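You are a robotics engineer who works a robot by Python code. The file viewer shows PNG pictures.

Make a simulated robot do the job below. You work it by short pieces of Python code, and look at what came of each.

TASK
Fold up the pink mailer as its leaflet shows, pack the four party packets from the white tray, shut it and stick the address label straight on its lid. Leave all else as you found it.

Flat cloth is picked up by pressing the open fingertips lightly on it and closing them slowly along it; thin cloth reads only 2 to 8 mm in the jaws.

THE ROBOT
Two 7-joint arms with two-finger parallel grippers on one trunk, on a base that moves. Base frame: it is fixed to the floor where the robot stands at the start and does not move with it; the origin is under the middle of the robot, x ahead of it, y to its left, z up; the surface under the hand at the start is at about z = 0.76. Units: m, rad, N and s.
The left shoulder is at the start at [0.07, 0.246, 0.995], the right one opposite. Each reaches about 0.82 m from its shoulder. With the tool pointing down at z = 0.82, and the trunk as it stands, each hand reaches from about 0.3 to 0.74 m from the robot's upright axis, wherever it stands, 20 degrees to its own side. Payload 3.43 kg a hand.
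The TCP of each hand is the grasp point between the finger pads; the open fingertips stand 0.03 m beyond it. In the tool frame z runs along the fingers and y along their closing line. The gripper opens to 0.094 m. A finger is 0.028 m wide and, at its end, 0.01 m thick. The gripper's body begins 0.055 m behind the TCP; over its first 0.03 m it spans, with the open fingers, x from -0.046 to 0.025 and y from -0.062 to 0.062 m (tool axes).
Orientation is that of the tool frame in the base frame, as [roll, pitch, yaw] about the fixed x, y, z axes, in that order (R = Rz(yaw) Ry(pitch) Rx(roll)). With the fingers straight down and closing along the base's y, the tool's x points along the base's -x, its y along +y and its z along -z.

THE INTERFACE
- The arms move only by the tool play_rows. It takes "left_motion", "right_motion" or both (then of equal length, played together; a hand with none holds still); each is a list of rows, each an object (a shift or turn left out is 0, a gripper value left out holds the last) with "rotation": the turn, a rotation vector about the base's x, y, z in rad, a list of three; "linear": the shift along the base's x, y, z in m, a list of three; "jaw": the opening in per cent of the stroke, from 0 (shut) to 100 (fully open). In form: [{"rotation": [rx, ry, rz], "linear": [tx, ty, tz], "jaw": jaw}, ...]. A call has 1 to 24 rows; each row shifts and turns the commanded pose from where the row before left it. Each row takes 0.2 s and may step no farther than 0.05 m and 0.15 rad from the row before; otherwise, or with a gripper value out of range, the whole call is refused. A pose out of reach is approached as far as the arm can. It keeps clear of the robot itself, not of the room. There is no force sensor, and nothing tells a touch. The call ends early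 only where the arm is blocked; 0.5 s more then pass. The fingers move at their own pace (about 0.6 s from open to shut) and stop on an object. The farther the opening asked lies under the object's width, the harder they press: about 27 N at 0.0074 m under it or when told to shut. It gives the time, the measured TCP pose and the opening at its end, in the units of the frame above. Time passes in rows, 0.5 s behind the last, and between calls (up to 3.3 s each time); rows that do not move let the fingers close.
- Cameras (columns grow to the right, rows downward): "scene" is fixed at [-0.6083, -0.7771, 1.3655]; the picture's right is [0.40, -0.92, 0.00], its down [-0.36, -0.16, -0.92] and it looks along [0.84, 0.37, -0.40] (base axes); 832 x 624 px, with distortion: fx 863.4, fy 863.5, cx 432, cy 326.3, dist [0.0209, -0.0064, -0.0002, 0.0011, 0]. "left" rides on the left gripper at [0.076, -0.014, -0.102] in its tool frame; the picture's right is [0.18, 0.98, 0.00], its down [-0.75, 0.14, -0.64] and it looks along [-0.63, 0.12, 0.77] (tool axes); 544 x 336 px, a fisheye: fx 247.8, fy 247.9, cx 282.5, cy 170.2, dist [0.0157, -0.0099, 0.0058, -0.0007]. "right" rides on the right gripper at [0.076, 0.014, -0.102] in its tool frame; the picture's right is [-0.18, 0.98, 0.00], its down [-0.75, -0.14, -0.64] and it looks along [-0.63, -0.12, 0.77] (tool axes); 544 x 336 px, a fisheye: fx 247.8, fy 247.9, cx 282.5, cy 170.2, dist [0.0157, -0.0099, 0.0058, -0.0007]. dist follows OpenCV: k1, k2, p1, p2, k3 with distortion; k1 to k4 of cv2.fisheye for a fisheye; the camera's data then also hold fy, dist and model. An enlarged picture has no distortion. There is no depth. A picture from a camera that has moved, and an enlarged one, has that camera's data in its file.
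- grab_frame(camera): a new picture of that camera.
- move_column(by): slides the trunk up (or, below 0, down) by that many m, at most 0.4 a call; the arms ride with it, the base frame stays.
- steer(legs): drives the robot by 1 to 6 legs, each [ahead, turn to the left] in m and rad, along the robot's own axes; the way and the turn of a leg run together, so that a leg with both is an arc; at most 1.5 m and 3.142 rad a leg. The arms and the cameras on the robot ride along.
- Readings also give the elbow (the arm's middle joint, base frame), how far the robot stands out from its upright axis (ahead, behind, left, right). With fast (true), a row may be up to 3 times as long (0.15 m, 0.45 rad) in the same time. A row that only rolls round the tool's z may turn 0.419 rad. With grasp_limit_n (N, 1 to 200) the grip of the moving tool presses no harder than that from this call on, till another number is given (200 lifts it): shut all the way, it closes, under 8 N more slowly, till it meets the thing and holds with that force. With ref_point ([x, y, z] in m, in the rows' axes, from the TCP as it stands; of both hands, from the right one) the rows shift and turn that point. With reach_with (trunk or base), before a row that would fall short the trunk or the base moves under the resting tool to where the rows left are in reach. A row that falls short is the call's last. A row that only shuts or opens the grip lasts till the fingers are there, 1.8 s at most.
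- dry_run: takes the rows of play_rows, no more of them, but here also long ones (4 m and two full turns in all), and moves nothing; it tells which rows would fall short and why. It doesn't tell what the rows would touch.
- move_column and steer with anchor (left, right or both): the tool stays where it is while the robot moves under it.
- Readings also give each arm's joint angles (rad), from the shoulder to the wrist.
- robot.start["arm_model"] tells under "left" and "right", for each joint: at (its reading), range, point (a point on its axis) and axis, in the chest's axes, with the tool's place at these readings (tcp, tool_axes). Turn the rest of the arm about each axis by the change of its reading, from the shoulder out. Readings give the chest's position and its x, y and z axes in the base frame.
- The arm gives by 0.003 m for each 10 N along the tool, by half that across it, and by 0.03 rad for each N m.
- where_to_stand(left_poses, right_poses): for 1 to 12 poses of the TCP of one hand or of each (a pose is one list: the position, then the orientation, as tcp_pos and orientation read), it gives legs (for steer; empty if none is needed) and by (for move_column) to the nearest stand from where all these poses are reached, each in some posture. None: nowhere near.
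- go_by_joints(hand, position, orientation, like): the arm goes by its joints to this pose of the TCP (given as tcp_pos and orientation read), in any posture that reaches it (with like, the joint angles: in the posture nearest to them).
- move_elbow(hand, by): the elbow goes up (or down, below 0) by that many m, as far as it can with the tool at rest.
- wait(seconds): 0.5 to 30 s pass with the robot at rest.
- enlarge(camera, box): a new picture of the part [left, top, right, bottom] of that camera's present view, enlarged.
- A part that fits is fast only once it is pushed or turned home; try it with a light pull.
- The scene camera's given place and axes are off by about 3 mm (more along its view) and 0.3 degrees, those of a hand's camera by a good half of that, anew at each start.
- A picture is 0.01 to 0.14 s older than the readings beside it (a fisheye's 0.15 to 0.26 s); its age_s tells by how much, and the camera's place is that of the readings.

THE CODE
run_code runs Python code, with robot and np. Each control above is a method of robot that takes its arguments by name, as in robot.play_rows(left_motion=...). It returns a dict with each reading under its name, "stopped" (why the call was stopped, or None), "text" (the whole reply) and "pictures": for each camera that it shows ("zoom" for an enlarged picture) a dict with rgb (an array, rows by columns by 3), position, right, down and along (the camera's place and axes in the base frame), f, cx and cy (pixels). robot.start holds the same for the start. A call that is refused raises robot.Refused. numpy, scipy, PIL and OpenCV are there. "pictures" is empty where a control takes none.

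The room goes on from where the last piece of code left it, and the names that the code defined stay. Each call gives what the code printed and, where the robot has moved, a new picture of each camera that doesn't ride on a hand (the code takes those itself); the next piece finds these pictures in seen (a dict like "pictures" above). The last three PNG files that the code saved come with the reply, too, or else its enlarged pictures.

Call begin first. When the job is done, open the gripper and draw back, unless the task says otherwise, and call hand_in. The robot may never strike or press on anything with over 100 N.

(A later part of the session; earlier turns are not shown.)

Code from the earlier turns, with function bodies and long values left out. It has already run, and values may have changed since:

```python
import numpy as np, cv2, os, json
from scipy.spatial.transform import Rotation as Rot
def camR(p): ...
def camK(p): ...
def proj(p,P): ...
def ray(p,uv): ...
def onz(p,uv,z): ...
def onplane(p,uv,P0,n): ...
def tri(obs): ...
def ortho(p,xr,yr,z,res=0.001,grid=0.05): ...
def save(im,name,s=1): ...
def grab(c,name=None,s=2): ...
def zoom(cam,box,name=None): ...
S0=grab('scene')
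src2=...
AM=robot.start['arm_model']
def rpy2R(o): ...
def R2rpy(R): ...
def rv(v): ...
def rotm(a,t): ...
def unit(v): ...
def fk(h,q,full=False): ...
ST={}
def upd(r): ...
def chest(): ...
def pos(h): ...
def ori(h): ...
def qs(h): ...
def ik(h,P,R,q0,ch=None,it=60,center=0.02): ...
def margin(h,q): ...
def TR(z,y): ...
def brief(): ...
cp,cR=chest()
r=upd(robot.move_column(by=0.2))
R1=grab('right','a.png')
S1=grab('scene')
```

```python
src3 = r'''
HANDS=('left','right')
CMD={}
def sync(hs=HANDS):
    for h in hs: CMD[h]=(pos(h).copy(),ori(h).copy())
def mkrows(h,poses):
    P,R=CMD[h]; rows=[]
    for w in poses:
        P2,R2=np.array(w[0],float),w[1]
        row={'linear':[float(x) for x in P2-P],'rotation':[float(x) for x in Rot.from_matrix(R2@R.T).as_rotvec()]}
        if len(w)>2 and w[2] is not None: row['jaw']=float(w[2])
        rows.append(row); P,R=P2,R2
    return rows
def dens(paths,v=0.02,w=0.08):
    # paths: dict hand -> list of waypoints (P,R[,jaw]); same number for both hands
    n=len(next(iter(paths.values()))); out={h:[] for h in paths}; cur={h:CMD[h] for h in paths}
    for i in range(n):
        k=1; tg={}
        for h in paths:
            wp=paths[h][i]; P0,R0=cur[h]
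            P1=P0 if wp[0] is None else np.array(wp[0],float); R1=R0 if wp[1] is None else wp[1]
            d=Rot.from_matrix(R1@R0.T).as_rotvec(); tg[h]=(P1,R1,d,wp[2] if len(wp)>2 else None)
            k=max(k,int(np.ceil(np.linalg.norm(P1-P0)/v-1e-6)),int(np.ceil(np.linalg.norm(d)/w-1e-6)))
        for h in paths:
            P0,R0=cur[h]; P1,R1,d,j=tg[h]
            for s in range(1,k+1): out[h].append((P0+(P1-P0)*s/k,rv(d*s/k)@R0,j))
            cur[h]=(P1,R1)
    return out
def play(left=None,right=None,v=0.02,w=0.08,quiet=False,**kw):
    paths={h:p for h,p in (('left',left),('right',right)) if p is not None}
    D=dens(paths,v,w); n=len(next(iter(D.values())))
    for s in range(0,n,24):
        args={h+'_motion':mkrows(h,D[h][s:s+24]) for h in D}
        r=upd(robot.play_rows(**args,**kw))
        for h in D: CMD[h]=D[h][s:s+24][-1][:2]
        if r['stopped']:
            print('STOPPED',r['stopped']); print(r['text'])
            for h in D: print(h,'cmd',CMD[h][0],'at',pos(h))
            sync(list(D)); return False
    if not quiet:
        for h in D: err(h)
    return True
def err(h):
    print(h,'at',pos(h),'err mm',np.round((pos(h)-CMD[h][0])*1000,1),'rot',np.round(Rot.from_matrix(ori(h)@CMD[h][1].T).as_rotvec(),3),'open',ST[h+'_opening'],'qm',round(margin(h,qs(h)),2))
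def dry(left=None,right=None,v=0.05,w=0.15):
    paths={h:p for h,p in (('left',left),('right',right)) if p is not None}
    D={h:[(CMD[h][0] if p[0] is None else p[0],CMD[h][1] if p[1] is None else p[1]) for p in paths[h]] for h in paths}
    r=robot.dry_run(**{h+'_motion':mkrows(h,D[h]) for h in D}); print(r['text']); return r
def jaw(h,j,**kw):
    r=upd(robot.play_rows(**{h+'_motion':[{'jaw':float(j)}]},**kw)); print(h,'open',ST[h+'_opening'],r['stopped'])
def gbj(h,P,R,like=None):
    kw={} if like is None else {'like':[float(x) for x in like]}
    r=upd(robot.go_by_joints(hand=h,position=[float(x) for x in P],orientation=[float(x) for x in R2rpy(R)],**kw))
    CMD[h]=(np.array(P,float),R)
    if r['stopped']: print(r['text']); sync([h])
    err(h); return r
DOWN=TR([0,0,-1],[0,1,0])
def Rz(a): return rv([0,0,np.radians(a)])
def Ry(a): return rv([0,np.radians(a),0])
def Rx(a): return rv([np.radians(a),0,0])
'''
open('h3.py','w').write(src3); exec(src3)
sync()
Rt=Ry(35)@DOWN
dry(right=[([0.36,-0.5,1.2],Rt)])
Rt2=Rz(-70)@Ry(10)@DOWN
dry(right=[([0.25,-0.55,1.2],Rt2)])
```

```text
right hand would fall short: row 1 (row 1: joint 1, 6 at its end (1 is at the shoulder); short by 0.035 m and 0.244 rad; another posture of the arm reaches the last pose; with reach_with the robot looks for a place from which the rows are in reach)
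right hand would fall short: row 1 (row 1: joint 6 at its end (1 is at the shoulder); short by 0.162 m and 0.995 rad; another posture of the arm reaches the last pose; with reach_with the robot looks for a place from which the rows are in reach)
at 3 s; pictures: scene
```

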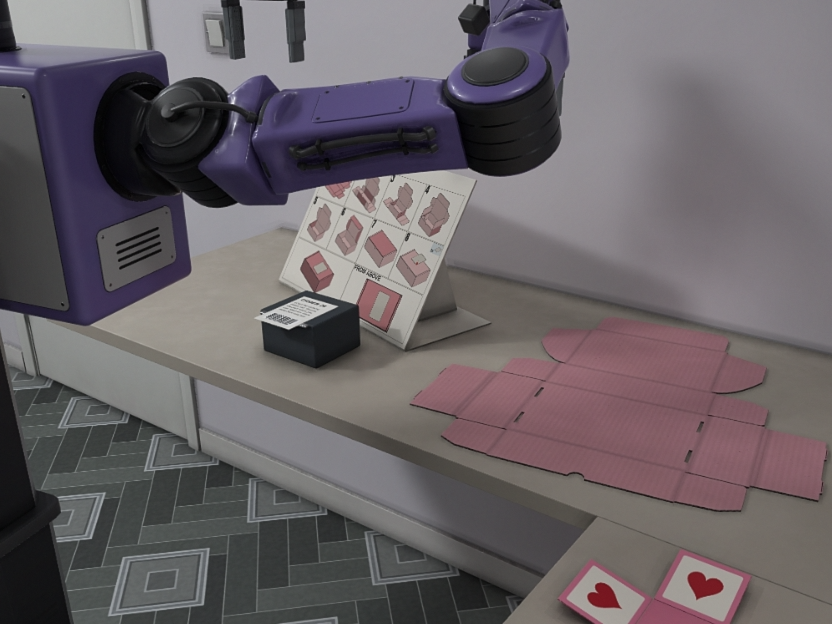

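```python
src4 = r'''
def ik_all(h,P,R,ch=None,n=24,seed=0):
    rng=np.random.default_rng(seed); rg=np.array(AM[h]['range']); out=[]
    for i in range(n):
        q0=rg[:,0]+(rg[:,1]-rg[:,0])*(0.15+0.7*rng.random(7))
        q,e=ik(h,P,R,q0,ch,it=40)
        if e<1e-3: out.append(q)
    out.sort(key=lambda q:-margin(h,q))
    return out
def pts_w(h,q,ch=None):
    cp,cR=ch if ch is not None else chest()
    P,R,pts,axs=fk(h,q,True); return pts@cR.T+cp
def show(h,sols,ch=None,k=6):
    for q in sols[:k]: print('  ',q.round(2),'m',round(margin(h,q),2),'elb',pts_w(h,q,ch)[3].round(2))
CAMT={'left':(np.array([0.076,-0.014,-0.102]),np.array([[0.18,0.98,0.0],[-0.75,0.14,-0.64],[-0.63,0.12,0.77]])),
      'right':(np.array([0.076,0.014,-0.102]),np.array([[-0.18,0.98,0.0],[-0.75,-0.14,-0.64],[-0.63,-0.12,0.77]]))}
'''
open('h4.py','w').write(src4); exec(src4)
import time; t0=time.time()
for P,R in [([0.36,-0.45,1.1],Ry(25)@DOWN),([0.15,-0.55,1.08],Rz(-90)@Ry(15)@DOWN),([0.2,-0.55,1.08],Rz(180)@DOWN)]:
    print(P); show('right',ik_all('right',P,R))
print(time.time()-t0)
```

```text
[0.36, -0.45, 1.1]
   [ 2.6  -0.12 -0.7   1.83  0.62 -1.56 -0.28] m 0.29 elb [ 0.24 -0.23  1.43]
   [ 2.69  0.   -0.6   1.83  0.46 -1.54 -0.15] m 0.28 elb [ 0.22 -0.26  1.44]
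   [ 2.74  0.09 -0.54  1.83  0.36 -1.55 -0.06] m 0.23 elb [ 0.21 -0.29  1.45]
   [ 2.53 -0.19 -0.77  1.83  0.73 -1.58 -0.35] m 0.22 elb [ 0.25 -0.21  1.42]
   [ 2.53 -0.19 -0.78  1.83  0.74 -1.58 -0.36] m 0.21 elb [ 0.25 -0.21  1.42]
   [ 2.8   0.21 -0.46  1.83  0.23 -1.57  0.08] m 0.16 elb [ 0.19 -0.32  1.45]
[0.15, -0.55, 1.08]
   [ 1.63  0.2  -1.76  2.08  2.18 -2.42  0.16] m 0.43 elb [ 0.35 -0.33  1.22]
   [ 1.65  0.2  -1.76  2.08  2.15 -2.4   0.15] m 0.43 elb [ 0.35 -0.33  1.22]
   [ 1.83  2.45  1.71  2.08 -0.17 -2.71  2.45] m 0.11 elb [-0.13 -0.45  1.15]
   [ 1.78  0.17 -1.72  2.08 -2.76  2.21  1.64] m 0.1 elb [ 0.34 -0.32  1.26]
   [ 2.89  0.19 -1.39  2.08  0.65 -1.31  0.36] m 0.08 elb [ 0.15 -0.33  1.46]
   [ 1.77  2.46  1.73  2.08  0.76  2.61 -2.94] m 0.06 elb [-0.13 -0.45  1.16]
[0.2, -0.55, 1.08]
   [ 2.61 -0.04 -1.34  2.2   0.96 -1.13  1.74] m 0.32 elb [ 0.22 -0.26  1.44]
   [ 1.61 -0.05 -1.79  2.2   2.14 -2.14  1.72] m 0.32 elb [ 0.36 -0.26  1.21]
   [ 2.21 -0.1  -1.52  2.2  -2.54  1.46 -2.4 ] m 0.3 elb [ 0.3  -0.25  1.37]
   [ 2.67 -0.03 -1.31  2.2   0.89 -1.09  1.77] m 0.3 elb [ 0.21 -0.27  1.45]
   [ 2.34 -0.09 -1.46  2.2  -2.6   1.34 -2.29] m 0.26 elb [ 0.28 -0.25  1.39]
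   [ 2.77  0.   -1.27  2.2   0.74 -1.04  1.86] m 0.2 elb [ 0.18 -0.27  1.46]
0.462038516998291
at 3 s; pictures: none, as the robot has not moved
```

```python
P,R=[0.2,-0.55,1.12],Rz(-150)@DOWN
s=ik_all('right',P,R); show('right',s)
gbj('right',P,R,like=s[0]); brief()
R2=grab('right','a.png')
save(ortho(R2,(-0.8,0.7),(-1.4,0.4),0.76,res=0.0018,grid=0.1),'c.png')
save(ortho(R2,(-0.8,0.9),(-1.4,0.6),0.0,res=0.002,grid=0.1),'b.png')
```

```text
[ 1.65 -0.03 -1.9   2.15  2.13 -2.26  1.26] m 0.36 elb [ 0.36 -0.27  1.23]
   [ 2.49 -0.13 -1.47  2.15  1.12 -1.37  1.22] m 0.27 elb [ 0.25 -0.24  1.42]
   [ 1.46  2.37  1.98  2.15  1.01  2.26 -1.5 ] m 0.2 elb [-0.12 -0.47  1.23]
   [ 1.35  2.4   2.02  2.15  1.13  2.14 -1.45] m 0.16 elb [-0.12 -0.46  1.25]
   [ 2.37 -0.14 -1.53  2.15 -2.73  1.46 -2.82] m 0.14 elb [ 0.27 -0.24  1.4 ]
   [ 2.9  -0.04 -1.26  2.15  0.6  -1.14  1.51] m 0.06 elb [ 0.15 -0.26  1.47]
Traceback (most recent call last):
  File "code10", line 3, in <module>
    gbj('right',P,R,like=s[0]); brief()
    ~~~^^^^^^^^^^^^^^^^^^^^^^^
Refused: it found no way there; nothing moved
at 3 s; pictures: scene
```

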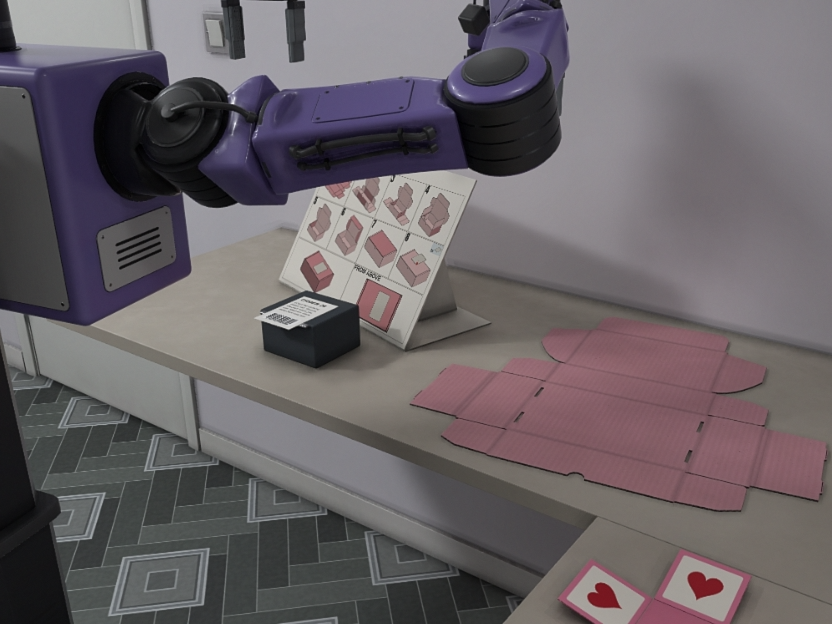

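```python
P=np.array([0.38,-0.5,1.15])
play(right=[(P,Rz(70)@DOWN),(P,Rz(140)@DOWN),(P,Rz(200)@DOWN)],w=0.14); brief()
R2=grab('right','a.png')
save(ortho(R2,(-0.8,0.7),(-1.4,0.4),0.76,res=0.0018,grid=0.1),'c.png')
save(ortho(R2,(-0.8,0.9),(-1.4,0.6),0.0,res=0.002,grid=0.1),'b.png')
```

```text
right at [ 0.3793 -0.4996  1.151 ] err mm [-0.7  0.4  1. ] rot [ 0.001  0.007 -0.   ] open 0.0939 qm 0.13
left [ 0.5354 -0.0112  1.245 ] z [ 0. -0. -1.] y [ 0.  1. -0.] open 0.0939 q [ 2.51 -0.21  0.59  0.94  0.42 -1.91  1.21] elb [0.26 0.17 1.41]
right [ 0.3793 -0.4996  1.151 ] z [-0.01  0.   -1.  ] y [ 0.34 -0.94 -0.  ] open 0.0939 q [ 2.3   1.64  1.3   1.84  0.47  2.74 -1.31] elb [ 0.08 -0.54  1.19]
t 9.3 base [-0.0022, -0.0008, -0.001] chest [0.0004, 0.0002, 1.1943] stopped None
at 9 s; pictures: scene, a.png, c.png, b.png
```

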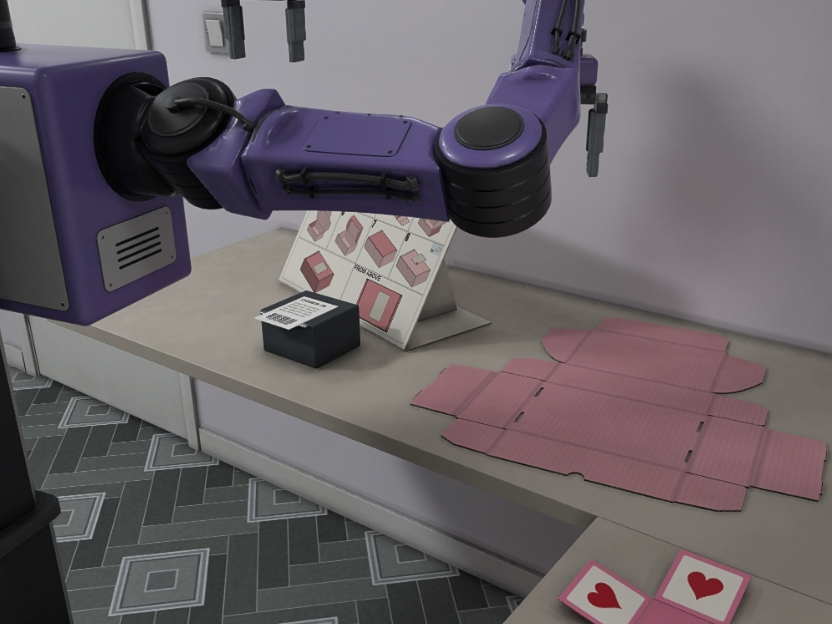

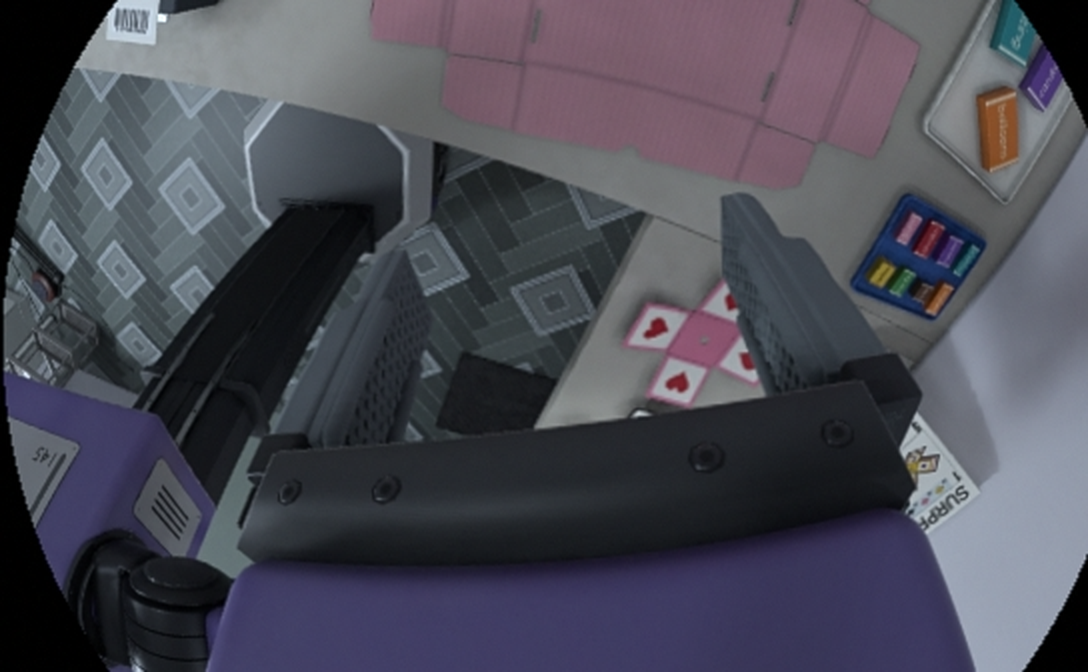

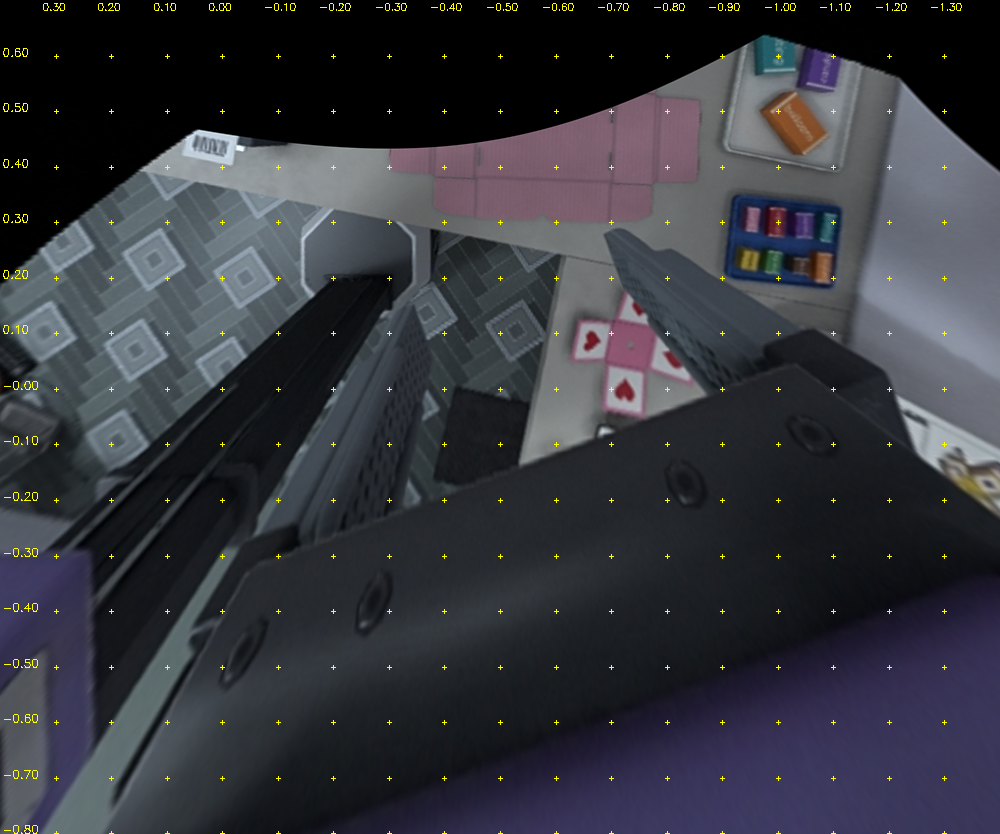

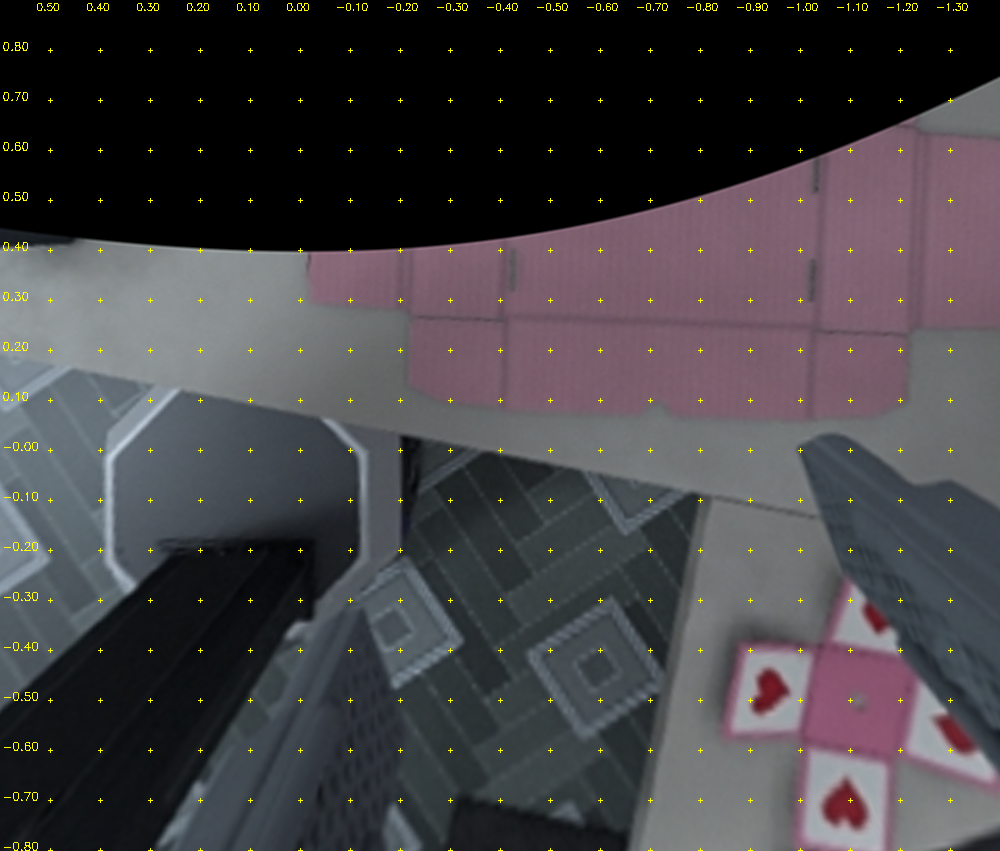

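```python
C0=np.array([0.46,-0.585,0.765]); yawb=-2.5
B=Rz(yawb)
def bp(u,v,z): return C0+B@np.array([u,v,z])
poses={'right':[(bp(-0.11,-0.05,0.03),B@TR([0,0,-1],[-1,0,0])),(bp(-0.03,-0.05,0.08),B@TR([0,0,-1],[-1,0,0])),
                (bp(0,-0.24,0.03),B@DOWN),(bp(0,-0.1,0.03),B@DOWN),(bp(0.12,-0.16,0.03),B@DOWN),(bp(0.08,-0.13,0.16),B@TR([0,1,-0.5],[1,0,0])),
                (np.array([0.66,-1.13,0.8]),Rz(-40)@DOWN),(bp(0.25,-0.15,0.03),B@DOWN)],
       'left':[(bp(0,0.07,0.03),B@TR([0,-0.3,-1],[1,0,0])),(bp(0,0.24,0.03),B@DOWN),(bp(0,0.1,0.03),B@DOWN),(bp(0.12,0.16,0.03),B@DOWN),(bp(0.08,0.13,0.16),B@TR([0,-1,-0.5],[1,0,0])),
               (bp(0,-0.05,0.03),B@TR([0,-0.3,-1],[1,0,0])),(bp(0.25,0.15,0.03),B@DOWN)]}
for st in [(0.0,-0.3,-30,1.15),(0.03,-0.36,-25,1.15),(0.05,-0.36,-30,1.2),(0.08,-0.36,-30,1.15),(0.08,-0.36,-30,1.25),(0.05,-0.40,-15,1.2)]:
    ch=(np.array([st[0],st[1],st[3]]),Rz(st[2])); out={}
    for h in poses:
        out[h]=[]
        for P,R in poses[h]:
            s=ik_all(h,P,R,ch,n=12); out[h].append(round(margin(h,s[0]),2) if s else None)
    print(st,{h:[None if x is None else float(x) for x in out[h]] for h in out})
```

```text
(0.0, -0.3, -30, 1.15) {'right': [0.78, 0.81, 0.52, 0.33, None, None, None, None], 'left': [0.5, 0.56, 0.86, 0.75, 0.68, 0.39, None]}
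(0.03, -0.36, -25, 1.15) {'right': [0.54, 0.79, 0.89, 0.31, 0.28, 0.45, None, None], 'left': [0.71, 0.42, 0.77, 0.83, 0.56, 0.04, 0.37]}
(0.05, -0.36, -30, 1.2) {'right': [0.64, 0.76, 0.47, 0.42, None, None, None, None], 'left': [0.67, 0.39, 0.72, 0.93, 0.5, 0.28, 0.46]}
(0.08, -0.36, -30, 1.15) {'right': [0.44, 0.67, 0.99, 0.31, 0.29, 0.75, None, None], 'left': [0.5, 0.21, 0.56, 0.73, 0.32, 0.55, 0.56]}
(0.08, -0.36, -30, 1.25) {'right': [0.66, 0.72, 0.51, 0.54, None, None, None, None], 'left': [0.73, 0.45, 0.78, 0.95, 0.52, 0.27, 0.48]}
(0.05, -0.4, -15, 1.2) {'right': [0.42, 0.6, 0.93, 0.5, 0.4, 0.86, None, None], 'left': [0.33, 0.54, 0.78, 0.72, 0.69, 0.03, None]}
at 9 s; pictures: none, as the robot has not moved
```

```python
def shiftcam(p,dz):
    q=dict(p); q['position']=np.array(p['position'])-np.array([0,0,dz]); return q
print(tri([(S0,(115,495)),(shiftcam(S1,0.1995),(85,322))]))
print(tri([(S0,(208,425)),(shiftcam(S1,0.1995),(190,270))]))
ch=(np.array([0.08,-0.42,1.15]),Rz(-18))
for h in poses:
    for P,R in poses[h]:
        s=ik_all(h,P,R,ch,n=30); print(h,P)
        show(h,[q for q in s if q[5]>0],ch,1); show(h,[q for q in s if q[5]<0],ch,1)
```

```text
(array([-0.0361, -0.1625,  0.8398]), [array([-0. ,  0.4]), array([ 0.1, -0.4])])
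(array([ 0.1218, -0.1638,  0.8418]), [array([0.2, 0.3]), array([-0.1, -0.3])])
right [ 0.3479 -0.6302  0.795 ]
   [0.64 0.8  1.91 2.25 0.18 2.02 1.93] m 0.27 elb [ 0.15 -0.9   0.98]
   [ 0.86  0.84  1.69  2.25 -1.6  -1.87  0.15] m 0.27 elb [ 0.17 -0.91  1.01]
right [ 0.4278 -0.6336  0.845 ]
   [0.97 0.69 1.83 2.04 0.43 2.03 1.9 ] m 0.47 elb [ 0.21 -0.89  1.02]
   [ 1.99  0.44  0.79  2.05 -1.17 -1.04 -0.15] m 0.47 elb [ 0.28 -0.85  1.24]
right [ 0.4495 -0.8248  0.795 ]
   [0.53 0.85 2.4  1.78 0.31 1.99 2.85] m 0.15 elb [ 0.12 -0.91  0.98]
   [ 1.83  0.86  0.76  1.78 -1.22 -1.1   0.86] m 0.73 elb [ 0.2  -0.93  1.18]
right [ 0.4556 -0.6849  0.795 ]
   [ 1.99  0.34  0.58  1.87  1.61  0.8  -2.42] m 0.59 elb [ 0.3  -0.84  1.24]
   [ 2.04  0.25  0.49  1.87 -1.02 -0.69  1.06] m 0.64 elb [ 0.3  -0.81  1.26]
right [ 0.5729 -0.7501  0.795 ]
   [ 0.69  0.26  2.53  1.3  -0.21  2.2   2.59] m 0.03 elb [ 0.24 -0.79  0.95]
   [ 1.2   0.54  1.66  1.29 -1.35 -1.65  1.  ] m 0.91 elb [ 0.27 -0.87  1.06]
right [ 0.5343 -0.7184  0.925 ]
   [ 1.16  0.84  1.77  1.36  2.02  1.53 -2.06] m 0.79 elb [ 0.2  -0.92  1.07]
   [ 1.58  0.81  1.15  1.36  0.14 -1.39  1.69] m 1.15 elb [ 0.22 -0.93  1.14]
right [ 0.66 -1.13  0.8 ]
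right [ 0.7032 -0.7458  0.795 ]
left [ 0.4631 -0.5151  0.795 ]
   [0.61 0.57 2.03 1.99 0.31 1.72 2.48] m 0.52 elb [ 0.42 -0.13  0.95]
   [ 1.74  0.44  0.88  1.99 -1.6  -0.77  0.52] m 0.52 elb [ 0.51 -0.19  1.18]
left [ 0.4705 -0.3452  0.795 ]
   [ 0.43  0.97  2.2   2.24  0.25  1.96 -2.46] m 0.27 elb [ 0.38 -0.02  0.99]
   [ 2.07  0.61  0.47  2.24 -1.52 -0.82  1.96] m 0.28 elb [ 0.49 -0.13  1.24]
left [ 0.4644 -0.4851  0.795 ]
   [ 0.74  0.52  1.92  1.94  0.15  2.1  -2.35] m 0.57 elb [ 0.44 -0.15  0.96]
   [ 1.05  0.57  1.61  1.94 -1.5  -1.81  2.22] m 0.57 elb [ 0.48 -0.15  1.02]
left [ 0.5869 -0.4304  0.795 ]
   [ 1.82  0.48  0.77  1.7   1.47  1.03 -2.08] m 0.81 elb [ 0.51 -0.18  1.19]
   [ 1.25  0.7   1.51  1.7  -1.39 -1.59  1.78] m 0.81 elb [ 0.49 -0.12  1.07]
left [ 0.5456 -0.4586  0.925 ]
   [ 2.33  0.11 -0.02  2.08 -1.87  1.2  -0.06] m 0.43 elb [ 0.45 -0.25  1.33]
   [ 1.32  1.21  1.42  2.08 -0.69 -0.45 -1.07] m 0.43 elb [0.42 0.   1.11]
left [ 0.4578 -0.635   0.795 ]
   [0.86 0.21 1.82 1.62 0.4  1.63 2.64] m 0.37 elb [ 0.45 -0.25  0.97]
   [ 1.08  0.24  1.6   1.62 -1.67 -1.43  0.5 ] m 0.64 elb [ 0.48 -0.25  1.01]
left [ 0.7163 -0.446   0.795 ]
   [ 1.57  0.34  0.98  1.03  1.55  1.27 -2.62] m 0.38 elb [ 0.51 -0.22  1.13]
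   [ 1.26  0.42  1.6   1.03 -1.29 -1.6   1.37] m 0.82 elb [ 0.5  -0.2   1.07]
at 9 s; pictures: none, as the robot has not moved
```

```python
def fkw(h,q):
    cp,cR=chest(); P,R=fk(h,q); return cR@P+cp,cR@R
def jpath(h,q0,q1,n=10):
    for s in np.linspace(0,1,n+1):
        q=np.array(q0)+(np.array(q1)-np.array(q0))*s; P,R=fkw(h,q); print(round(s,2),P.round(3),R[:,2].round(2),'elb',pts_w(h,q)[3].round(2))
def gq(h,q):
    P,R=fkw(h,np.array(q,float)); return gbj(h,P,R,like=q)
s=ik_all('right',[0.42,-0.3,1.05],DOWN,n=40); show('right',[q for q in s if q[5]<0])
qR=[q for q in s if q[5]<0][0]
jpath('right',qs('right'),qR)
```

```text
[ 1.85  1.32  1.41  2.13 -0.8  -1.99  1.46] m 0.39 elb [ 0.17 -0.52  1.22]
   [ 1.45  1.32  1.84  2.13 -0.78 -2.13  1.54] m 0.39 elb [ 0.17 -0.52  1.19]
   [ 2.21  1.29  1.02  2.13 -0.8  -1.87  1.39] m 0.38 elb [ 0.16 -0.52  1.24]
   [ 2.28  1.28  0.95  2.13 -0.8  -1.84  1.37] m 0.38 elb [ 0.16 -0.52  1.25]
   [ 2.81 -0.26 -0.28  2.13  0.71 -0.94 -0.28] m 0.15 elb [ 0.19 -0.18  1.45]
   [ 2.81 -0.26 -0.28  2.13  0.71 -0.94 -0.28] m 0.15 elb [ 0.19 -0.18  1.45]
0.0 [ 0.379 -0.499  1.152] [-0.  0. -1.] elb [ 0.08 -0.54  1.19]
0.1 [ 0.439 -0.56   1.171] [ 0.26 -0.42 -0.87] elb [ 0.09 -0.54  1.2 ]
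0.2 [ 0.502 -0.582  1.228] [ 0.55 -0.65 -0.53] elb [ 0.1  -0.54  1.2 ]
0.3 [ 0.557 -0.55   1.296] [ 0.8  -0.59 -0.13] elb [ 0.1  -0.53  1.21]
0.4 [ 0.591 -0.47   1.347] [ 0.94 -0.27  0.19] elb [ 0.11 -0.53  1.21]
0.5 [ 0.595 -0.364  1.357] [0.94 0.18 0.3 ] elb [ 0.12 -0.53  1.21]
0.6 [ 0.569 -0.264  1.32 ] [0.78 0.6  0.16] elb [ 0.13 -0.53  1.22]
0.7 [ 0.523 -0.2    1.246] [ 0.53  0.83 -0.16] elb [ 0.14 -0.53  1.22]
0.8 [ 0.473 -0.189  1.159] [ 0.26  0.79 -0.56] elb [ 0.15 -0.53  1.22]
0.9 [ 0.434 -0.229  1.086] [ 0.06  0.47 -0.88] elb [ 0.16 -0.52  1.22]
1.0 [ 0.42 -0.3   1.05] [ 0.  0. -1.] elb [ 0.17 -0.52  1.22]
at 9 s; pictures: none, as the robot has not moved
```

```python
play(left=[([0.47,0.16,1.2],DOWN)],v=0.04)
q0=qs('right'); qT=np.array([2.0,1.2,1.1,2.0,-0.8,-1.9,1.4])
for s in (0.25,0.5,0.75,1.0):
    gq('right',q0+(qT-q0)*s); print(qs('right'))
brief()
```

```text
left at [0.4698 0.1589 1.1997] err mm [-0.2 -1.1 -0.3] rot [-0.003 -0.003 -0.001] open 0.0939 qm 0.09
right at [ 0.5381 -0.5758  1.2467] err mm [ 0.  -0.5 -0.3] rot [ 0.003  0.006 -0.003] open 0.0939 qm 0.64
[ 2.292  1.527  1.183  1.878  0.157  1.587 -0.635]
right at [ 0.6221 -0.3727  1.3244] err mm [-0.2  0.2  0.5] rot [ 0.001  0.002 -0.003] open 0.0939 qm 0.59
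[ 2.196  1.417  1.15   1.92  -0.166  0.424  0.052]
right at [ 0.5318 -0.1939  1.1612] err mm [-0.5  0.4 -0.5] rot [ 0.002 -0.002 -0.003] open 0.0939 qm 0.55
[ 2.121  1.307  1.091  1.965 -0.468 -0.717  0.7  ]
right at [ 0.4328 -0.3083  1.0105] err mm [ 0.4 -0.2 -0.9] rot [ 0.002 -0.004  0.002] open 0.0939 qm 0.51
[ 2.086  1.187  1.012  2.002 -0.789 -1.866  1.374]
left [0.47   0.1588 1.1998] z [ 0. -0. -1.] y [ 0.  1. -0.] open 0.0939 q [ 2.87  0.22  0.42  1.72  0.12 -1.51  0.9 ] elb [0.17 0.3  1.46]
right [ 0.4328 -0.3083  1.0105] z [-0.11 -0.04 -0.99] y [ 0.03  1.   -0.05] open 0.0939 q [ 2.09  1.19  1.01  2.   -0.79 -1.87  1.37] elb [ 0.19 -0.5   1.24]
t 18.7 base [-0.0022, -0.0008, -0.001] chest [-0.001, -0.0002, 1.1951] stopped None
at 19 s; pictures: scene
```

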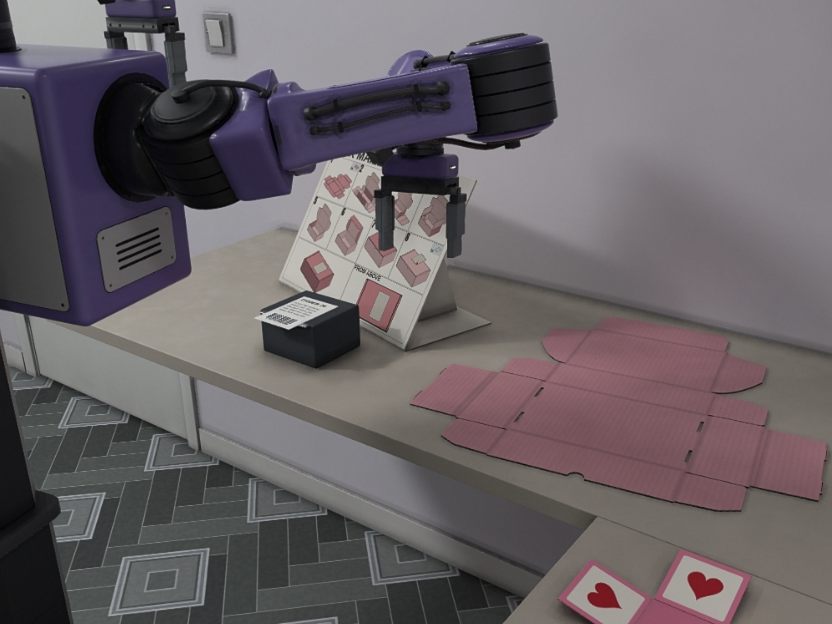

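```python
def zat(cam,P,half,name=None,p0=None):
    p0=p0 or grab(cam); c=proj(p0,P)[0]; H,W=p0['rgb'].shape[:2]
    hh=half*H/W
    cx=np.clip(c[0],half,W-half); cy=np.clip(c[1],hh,H-hh)
    return zoom(cam,[cx-half,cy-hh,cx+half,cy+hh],name)
def planeview(p,O,a,b,ar,br,res=0.0003,grid=0.01):
    A=np.arange(ar[0],ar[1],res); Bv=np.arange(br[0],br[1],res)
    X,Y=np.meshgrid(A,Bv); P=np.array(O)+X.reshape(-1,1)*np.array(a)+Y.reshape(-1,1)*np.array(b)
    if p.get('model')=='fisheye': uv=proj(p,P)
    else:
        c=(P-np.array(p['position']))@camR(p).T; x=c[:,0]/c[:,2]; y=c[:,1]/c[:,2]
        d=np.array(p.get('dist',np.zeros(5)),float); r2=x*x+y*y; f=1+d[0]*r2+d[1]*r2*r2
        uv=np.c_[p['f']*(x*f+2*d[2]*x*y+d[3]*(r2+2*x*x))+p['cx'],p.get('fy',p['f'])*(y*f+d[2]*(r2+2*y*y)+2*d[3]*x*y)+p['cy']]
    uv=uv.reshape(X.shape+(2,)).astype(np.float32); im=cv2.remap(p['rgb'],uv[...,0],uv[...,1],cv2.INTER_CUBIC)
    if grid:
        for x in np.arange(np.ceil(ar[0]/grid)*grid,ar[1],grid):
            c=int(round((x-ar[0])/res)); cv2.putText(im,f'{x*1000:.0f}',(c-10,10),0,0.35,(255,255,0),1)
            for y in np.arange(np.ceil(br[0]/grid)*grid,br[1],grid):
                cv2.drawMarker(im,(c,int(round((y-br[0])/res))),(255,255,0),cv2.MARKER_CROSS,4,1)
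        for y in np.arange(np.ceil(br[0]/grid)*grid,br[1],grid): cv2.putText(im,f'{y*1000:.0f}',(2,int(round((y-br[0])/res))+3),0,0.35,(255,255,0),1)
    return im
P=np.array([0.40,-0.42,0.93])
d=unit(P-np.array(S0['position']))
Rv=TR(-np.array([0,0,1.])+d*d[2],np.cross([0,0,1],d))
print(Rv)
Rv=Rz(np.degrees(np.arctan2(d[1],d[0])))@Ry(20)@DOWN
play(right=[(P,Rv)],v=0.04,w=0.12)
R=ori('right'); z=zat('scene',pos('right')-R[:,2]*0.05,100)
save(planeview(z,pos('right'),-R[:,1],R[:,2],(-0.1,0.1),(-0.16,0.05),res=0.00025),'a.png')
Rv2=Rv@Rz(-90)
play(right=[(P,Rv2)],v=0.04,w=0.12)
R=ori('right'); z=zat('scene',pos('right')-R[:,2]*0.05,100)
save(planeview(z,pos('right'),R[:,0],R[:,2],(-0.1,0.13),(-0.16,0.05),res=0.00025),'b.png'); print(R)
```

```text
[[-0.873  -0.3338 -0.3554]
 [-0.3092  0.9426 -0.1259]
 [ 0.3771  0.     -0.9262]]
right at [ 0.4008 -0.4198  0.9293] err mm [ 0.8  0.2 -0.7] rot [0.005 0.003 0.003] open 0.0939 qm 0.69
right at [ 0.4009 -0.421   0.9295] err mm [ 0.9 -1.  -0.5] rot [-0.002  0.004 -0.002] open 0.0939 qm 0.68
[[ 0.3324 -0.8848 -0.3266]
 [-0.9432 -0.3118 -0.1151]
 [ 0.      0.3463 -0.9381]]
at 23 s; pictures: scene, a.png, b.png
```

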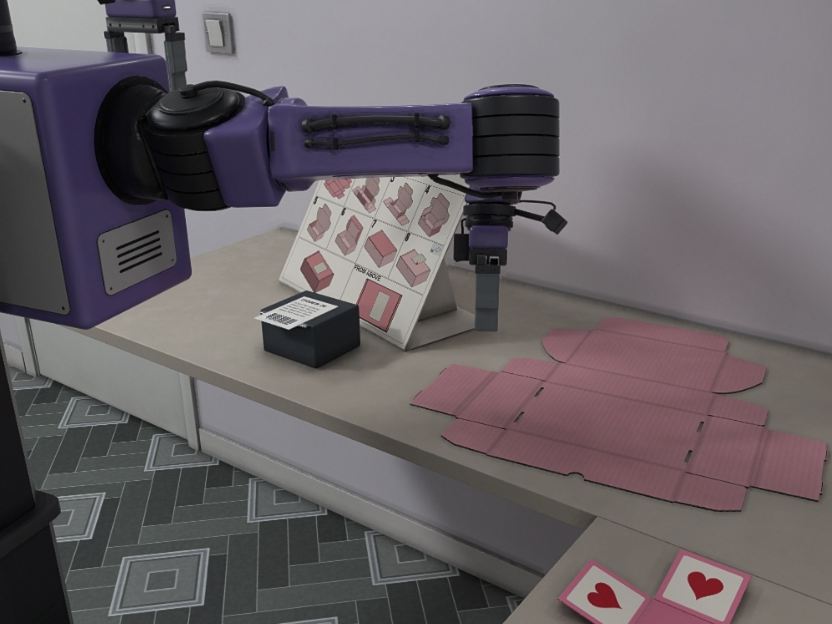

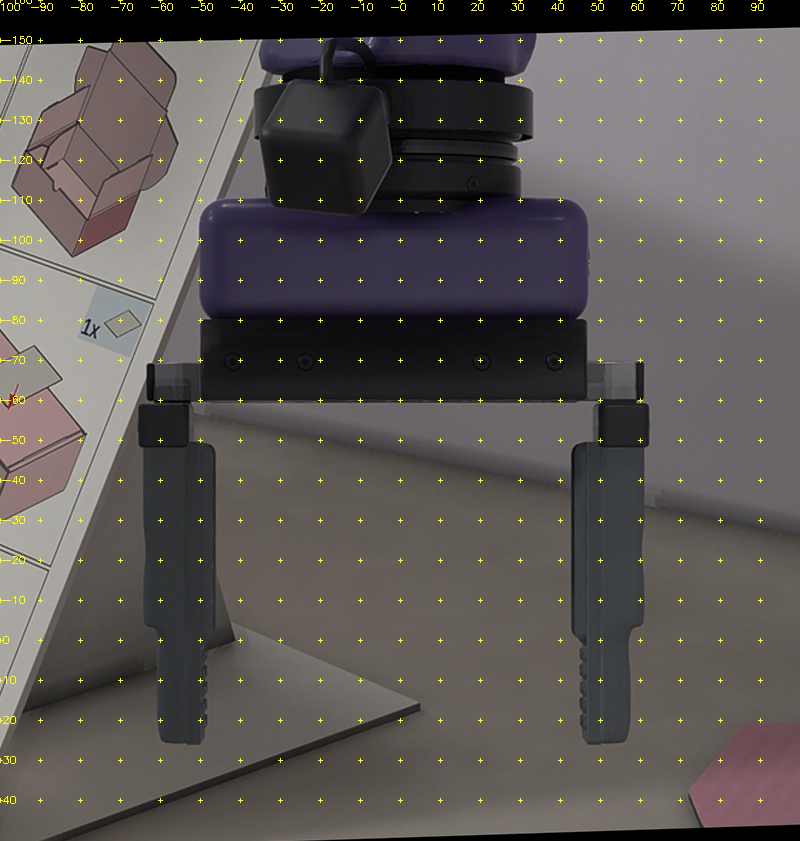

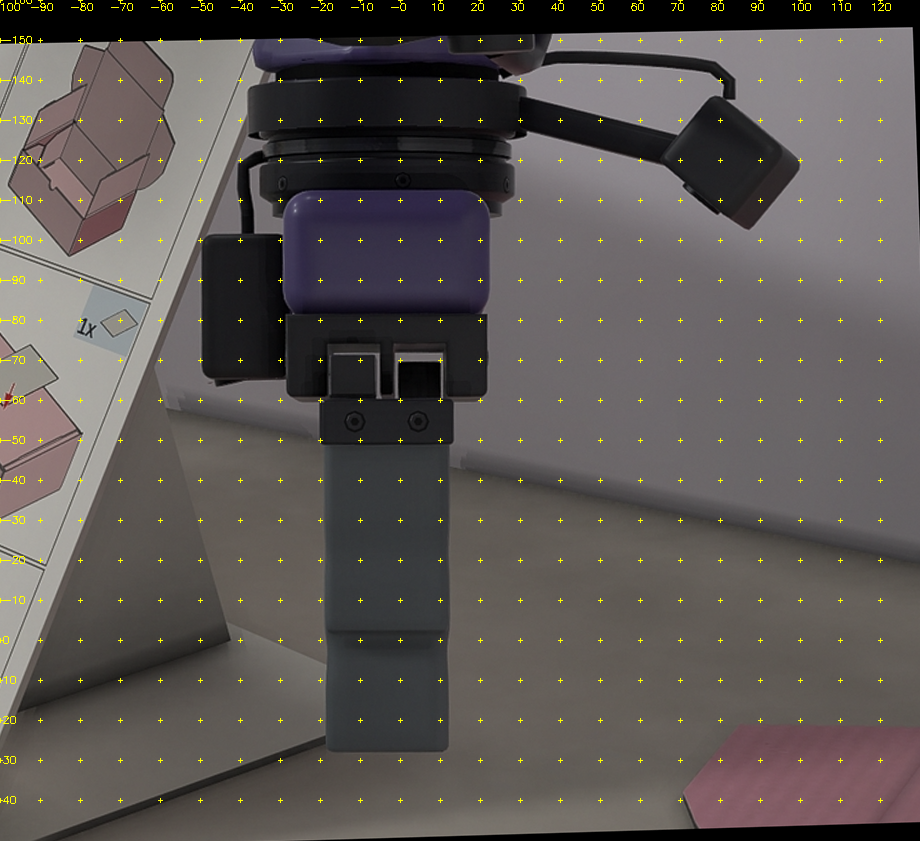

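```python
play(right=[([0.42,-0.3,1.1],DOWN)],v=0.04,w=0.12)
r=upd(robot.steer(legs=[[-0.1,0],[0,np.radians(-66.8)],[0.457,0],[0,np.radians(48.8)]])); print(r['text']); sync()
grab('left','a.png'); grab('right','b.png');
```

```text
right at [ 0.4207 -0.3001  1.0996] err mm [ 0.7 -0.1 -0.4] rot [ 0.001 -0.005 -0.003] open 0.0939 qm 0.43
t: 36.5
left_tcp_pos: [0.575, -0.4089, 1.2]
left_orientation: [3.141, 0.0, 2.834]
left_opening: 0.0939
left_joint angles: [2.871, 0.22, 0.422, 1.712, 0.124, -1.52, 0.906]
left_elbow: [0.3336, -0.1863, 1.4591]
right_tcp_pos: [0.3884, -0.8308, 1.1004]
right_orientation: [3.14, 0.0, 2.83]
right_opening: 0.0939
right_joint angles: [2.393, 1.244, 0.97, 2.086, -0.618, -1.977, 1.426]
right_elbow: [0.0759, -0.9568, 1.2649]
trunk travel left (down, up): [-0.771, 0.069]
robot x, y, heading: [0.0784, -0.4197, -0.307]
stands out: [0.531, 0.272, 0.365, 0.586]
chest position: [0.0773, -0.4178, 1.1912]
chest axes: [[0.9533, -0.302, -0.0001], [0.302, 0.9533, -0.0002], [0.0002, 0.0001, 1.0]]
at 36 s; pictures: scene, a.png, b.png
```

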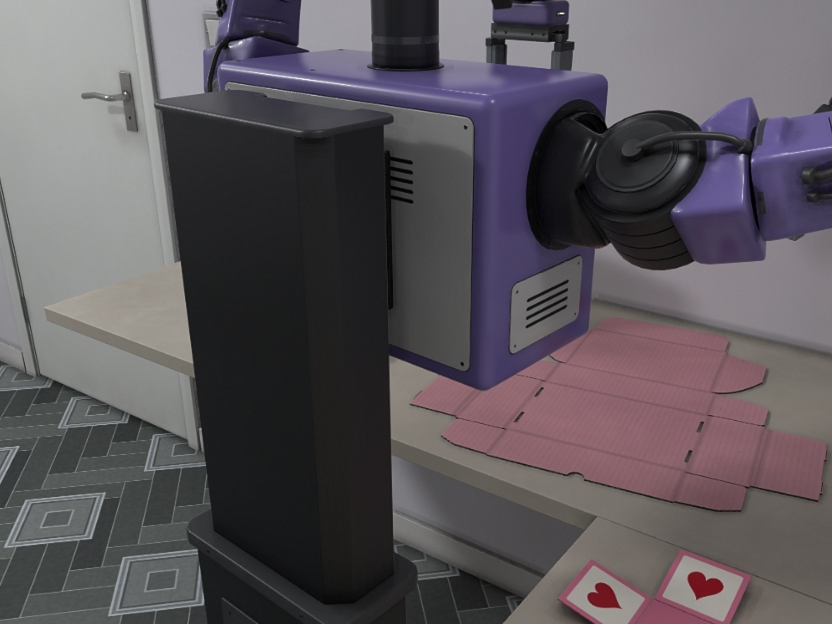

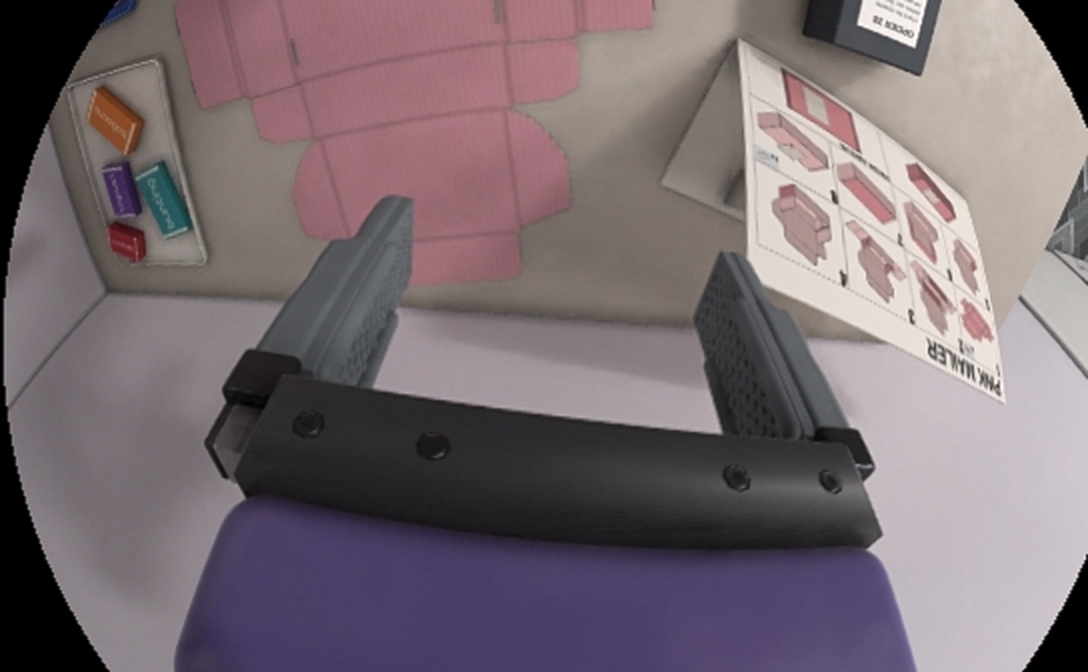

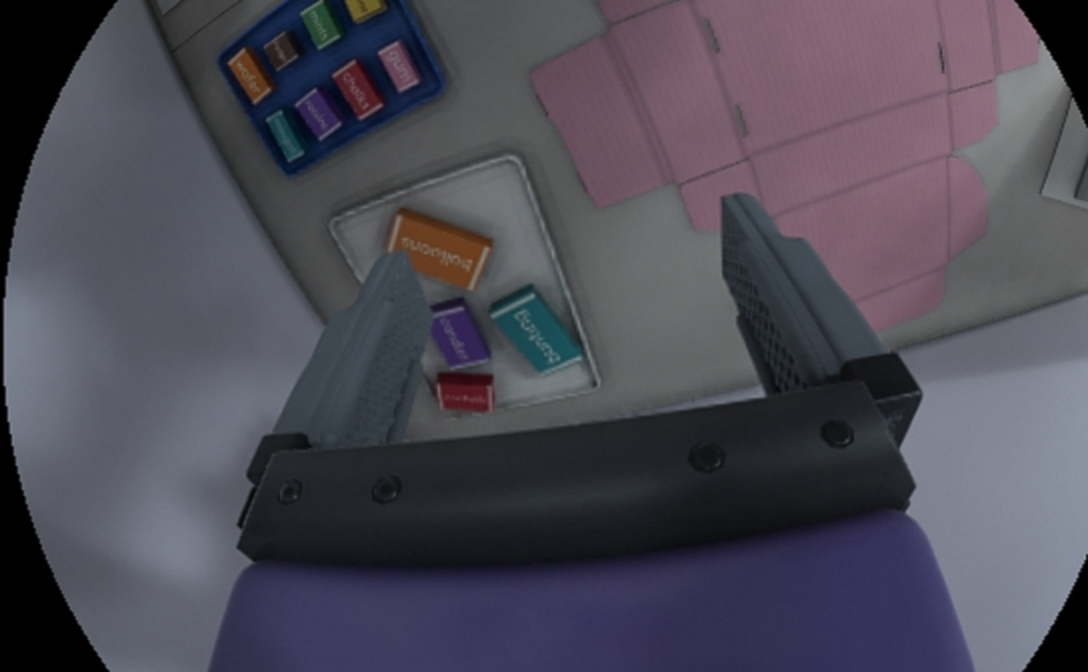

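```python
VIEWS=[]
def snap(h):
    p=grab(h); p['tcp']=pos(h).copy(); p['Rt']=ori(h).copy(); p['cam']=h; return p
for P,R in [([0.47,-0.70,0.97],Rz(0)@Ry(15)@DOWN),([0.47,-0.62,0.97],Rz(90)@Ry(10)@DOWN),([0.42,-0.62,0.97],Rz(170)@DOWN),([0.45,-0.66,0.97],Rz(70)@DOWN),([0.52,-0.60,0.96],Rz(0)@Ry(10)@DOWN)]:
    ok=play(right=[(P,R)],v=0.04,w=0.14)
    if not ok: break
    robot.wait(seconds=0.5); VIEWS.append(snap('right'))
brief()
ims=[ortho(p,(0.25,0.87),(-0.92,-0.26),0.765,res=0.0013) for p in VIEWS]
save(np.vstack([np.hstack(ims[:3]),np.hstack(ims[3:5]+[ims[0]*0])]),'a.png')
```

```text
right at [ 0.4691 -0.7     0.9702] err mm [-0.9  0.   0.2] rot [0.001 0.    0.   ] open 0.0939 qm 0.78
right at [ 0.4686 -0.6195  0.9701] err mm [-1.4  0.5  0.1] rot [-0.001  0.003  0.002] open 0.0939 qm 0.6
right at [ 0.418  -0.6209  0.9687] err mm [-2.  -0.9 -1.3] rot [ 0.006  0.    -0.001] open 0.0939 qm 0.38
right at [ 0.4494 -0.661   0.9697] err mm [-0.6 -1.  -0.3] rot [ 0.003 -0.003 -0.002] open 0.0939 qm 0.48
right at [ 0.5194 -0.6005  0.9609] err mm [-0.6 -0.5  0.9] rot [-0.004  0.001 -0.001] open 0.0939 qm 0.71
left [ 0.5743 -0.4086  1.1991] z [ 0.  0. -1.] y [0.3  0.95 0.  ] open 0.0939 q [ 2.88  0.22  0.42  1.7   0.13 -1.53  0.91] elb [ 0.33 -0.19  1.45]
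right [ 0.5194 -0.6005  0.9609] z [-0.18 -0.   -0.98] y [ 0.  1. -0.] open 0.0939 q [ 1.81  0.31  1.16  1.54 -0.7  -1.65  1.3 ] elb [ 0.32 -0.82  1.24]
t 51.7 base [0.0784, -0.4197, -0.307] chest [0.0775, -0.4183, 1.1895] stopped None
at 52 s; pictures: scene, a.png
```

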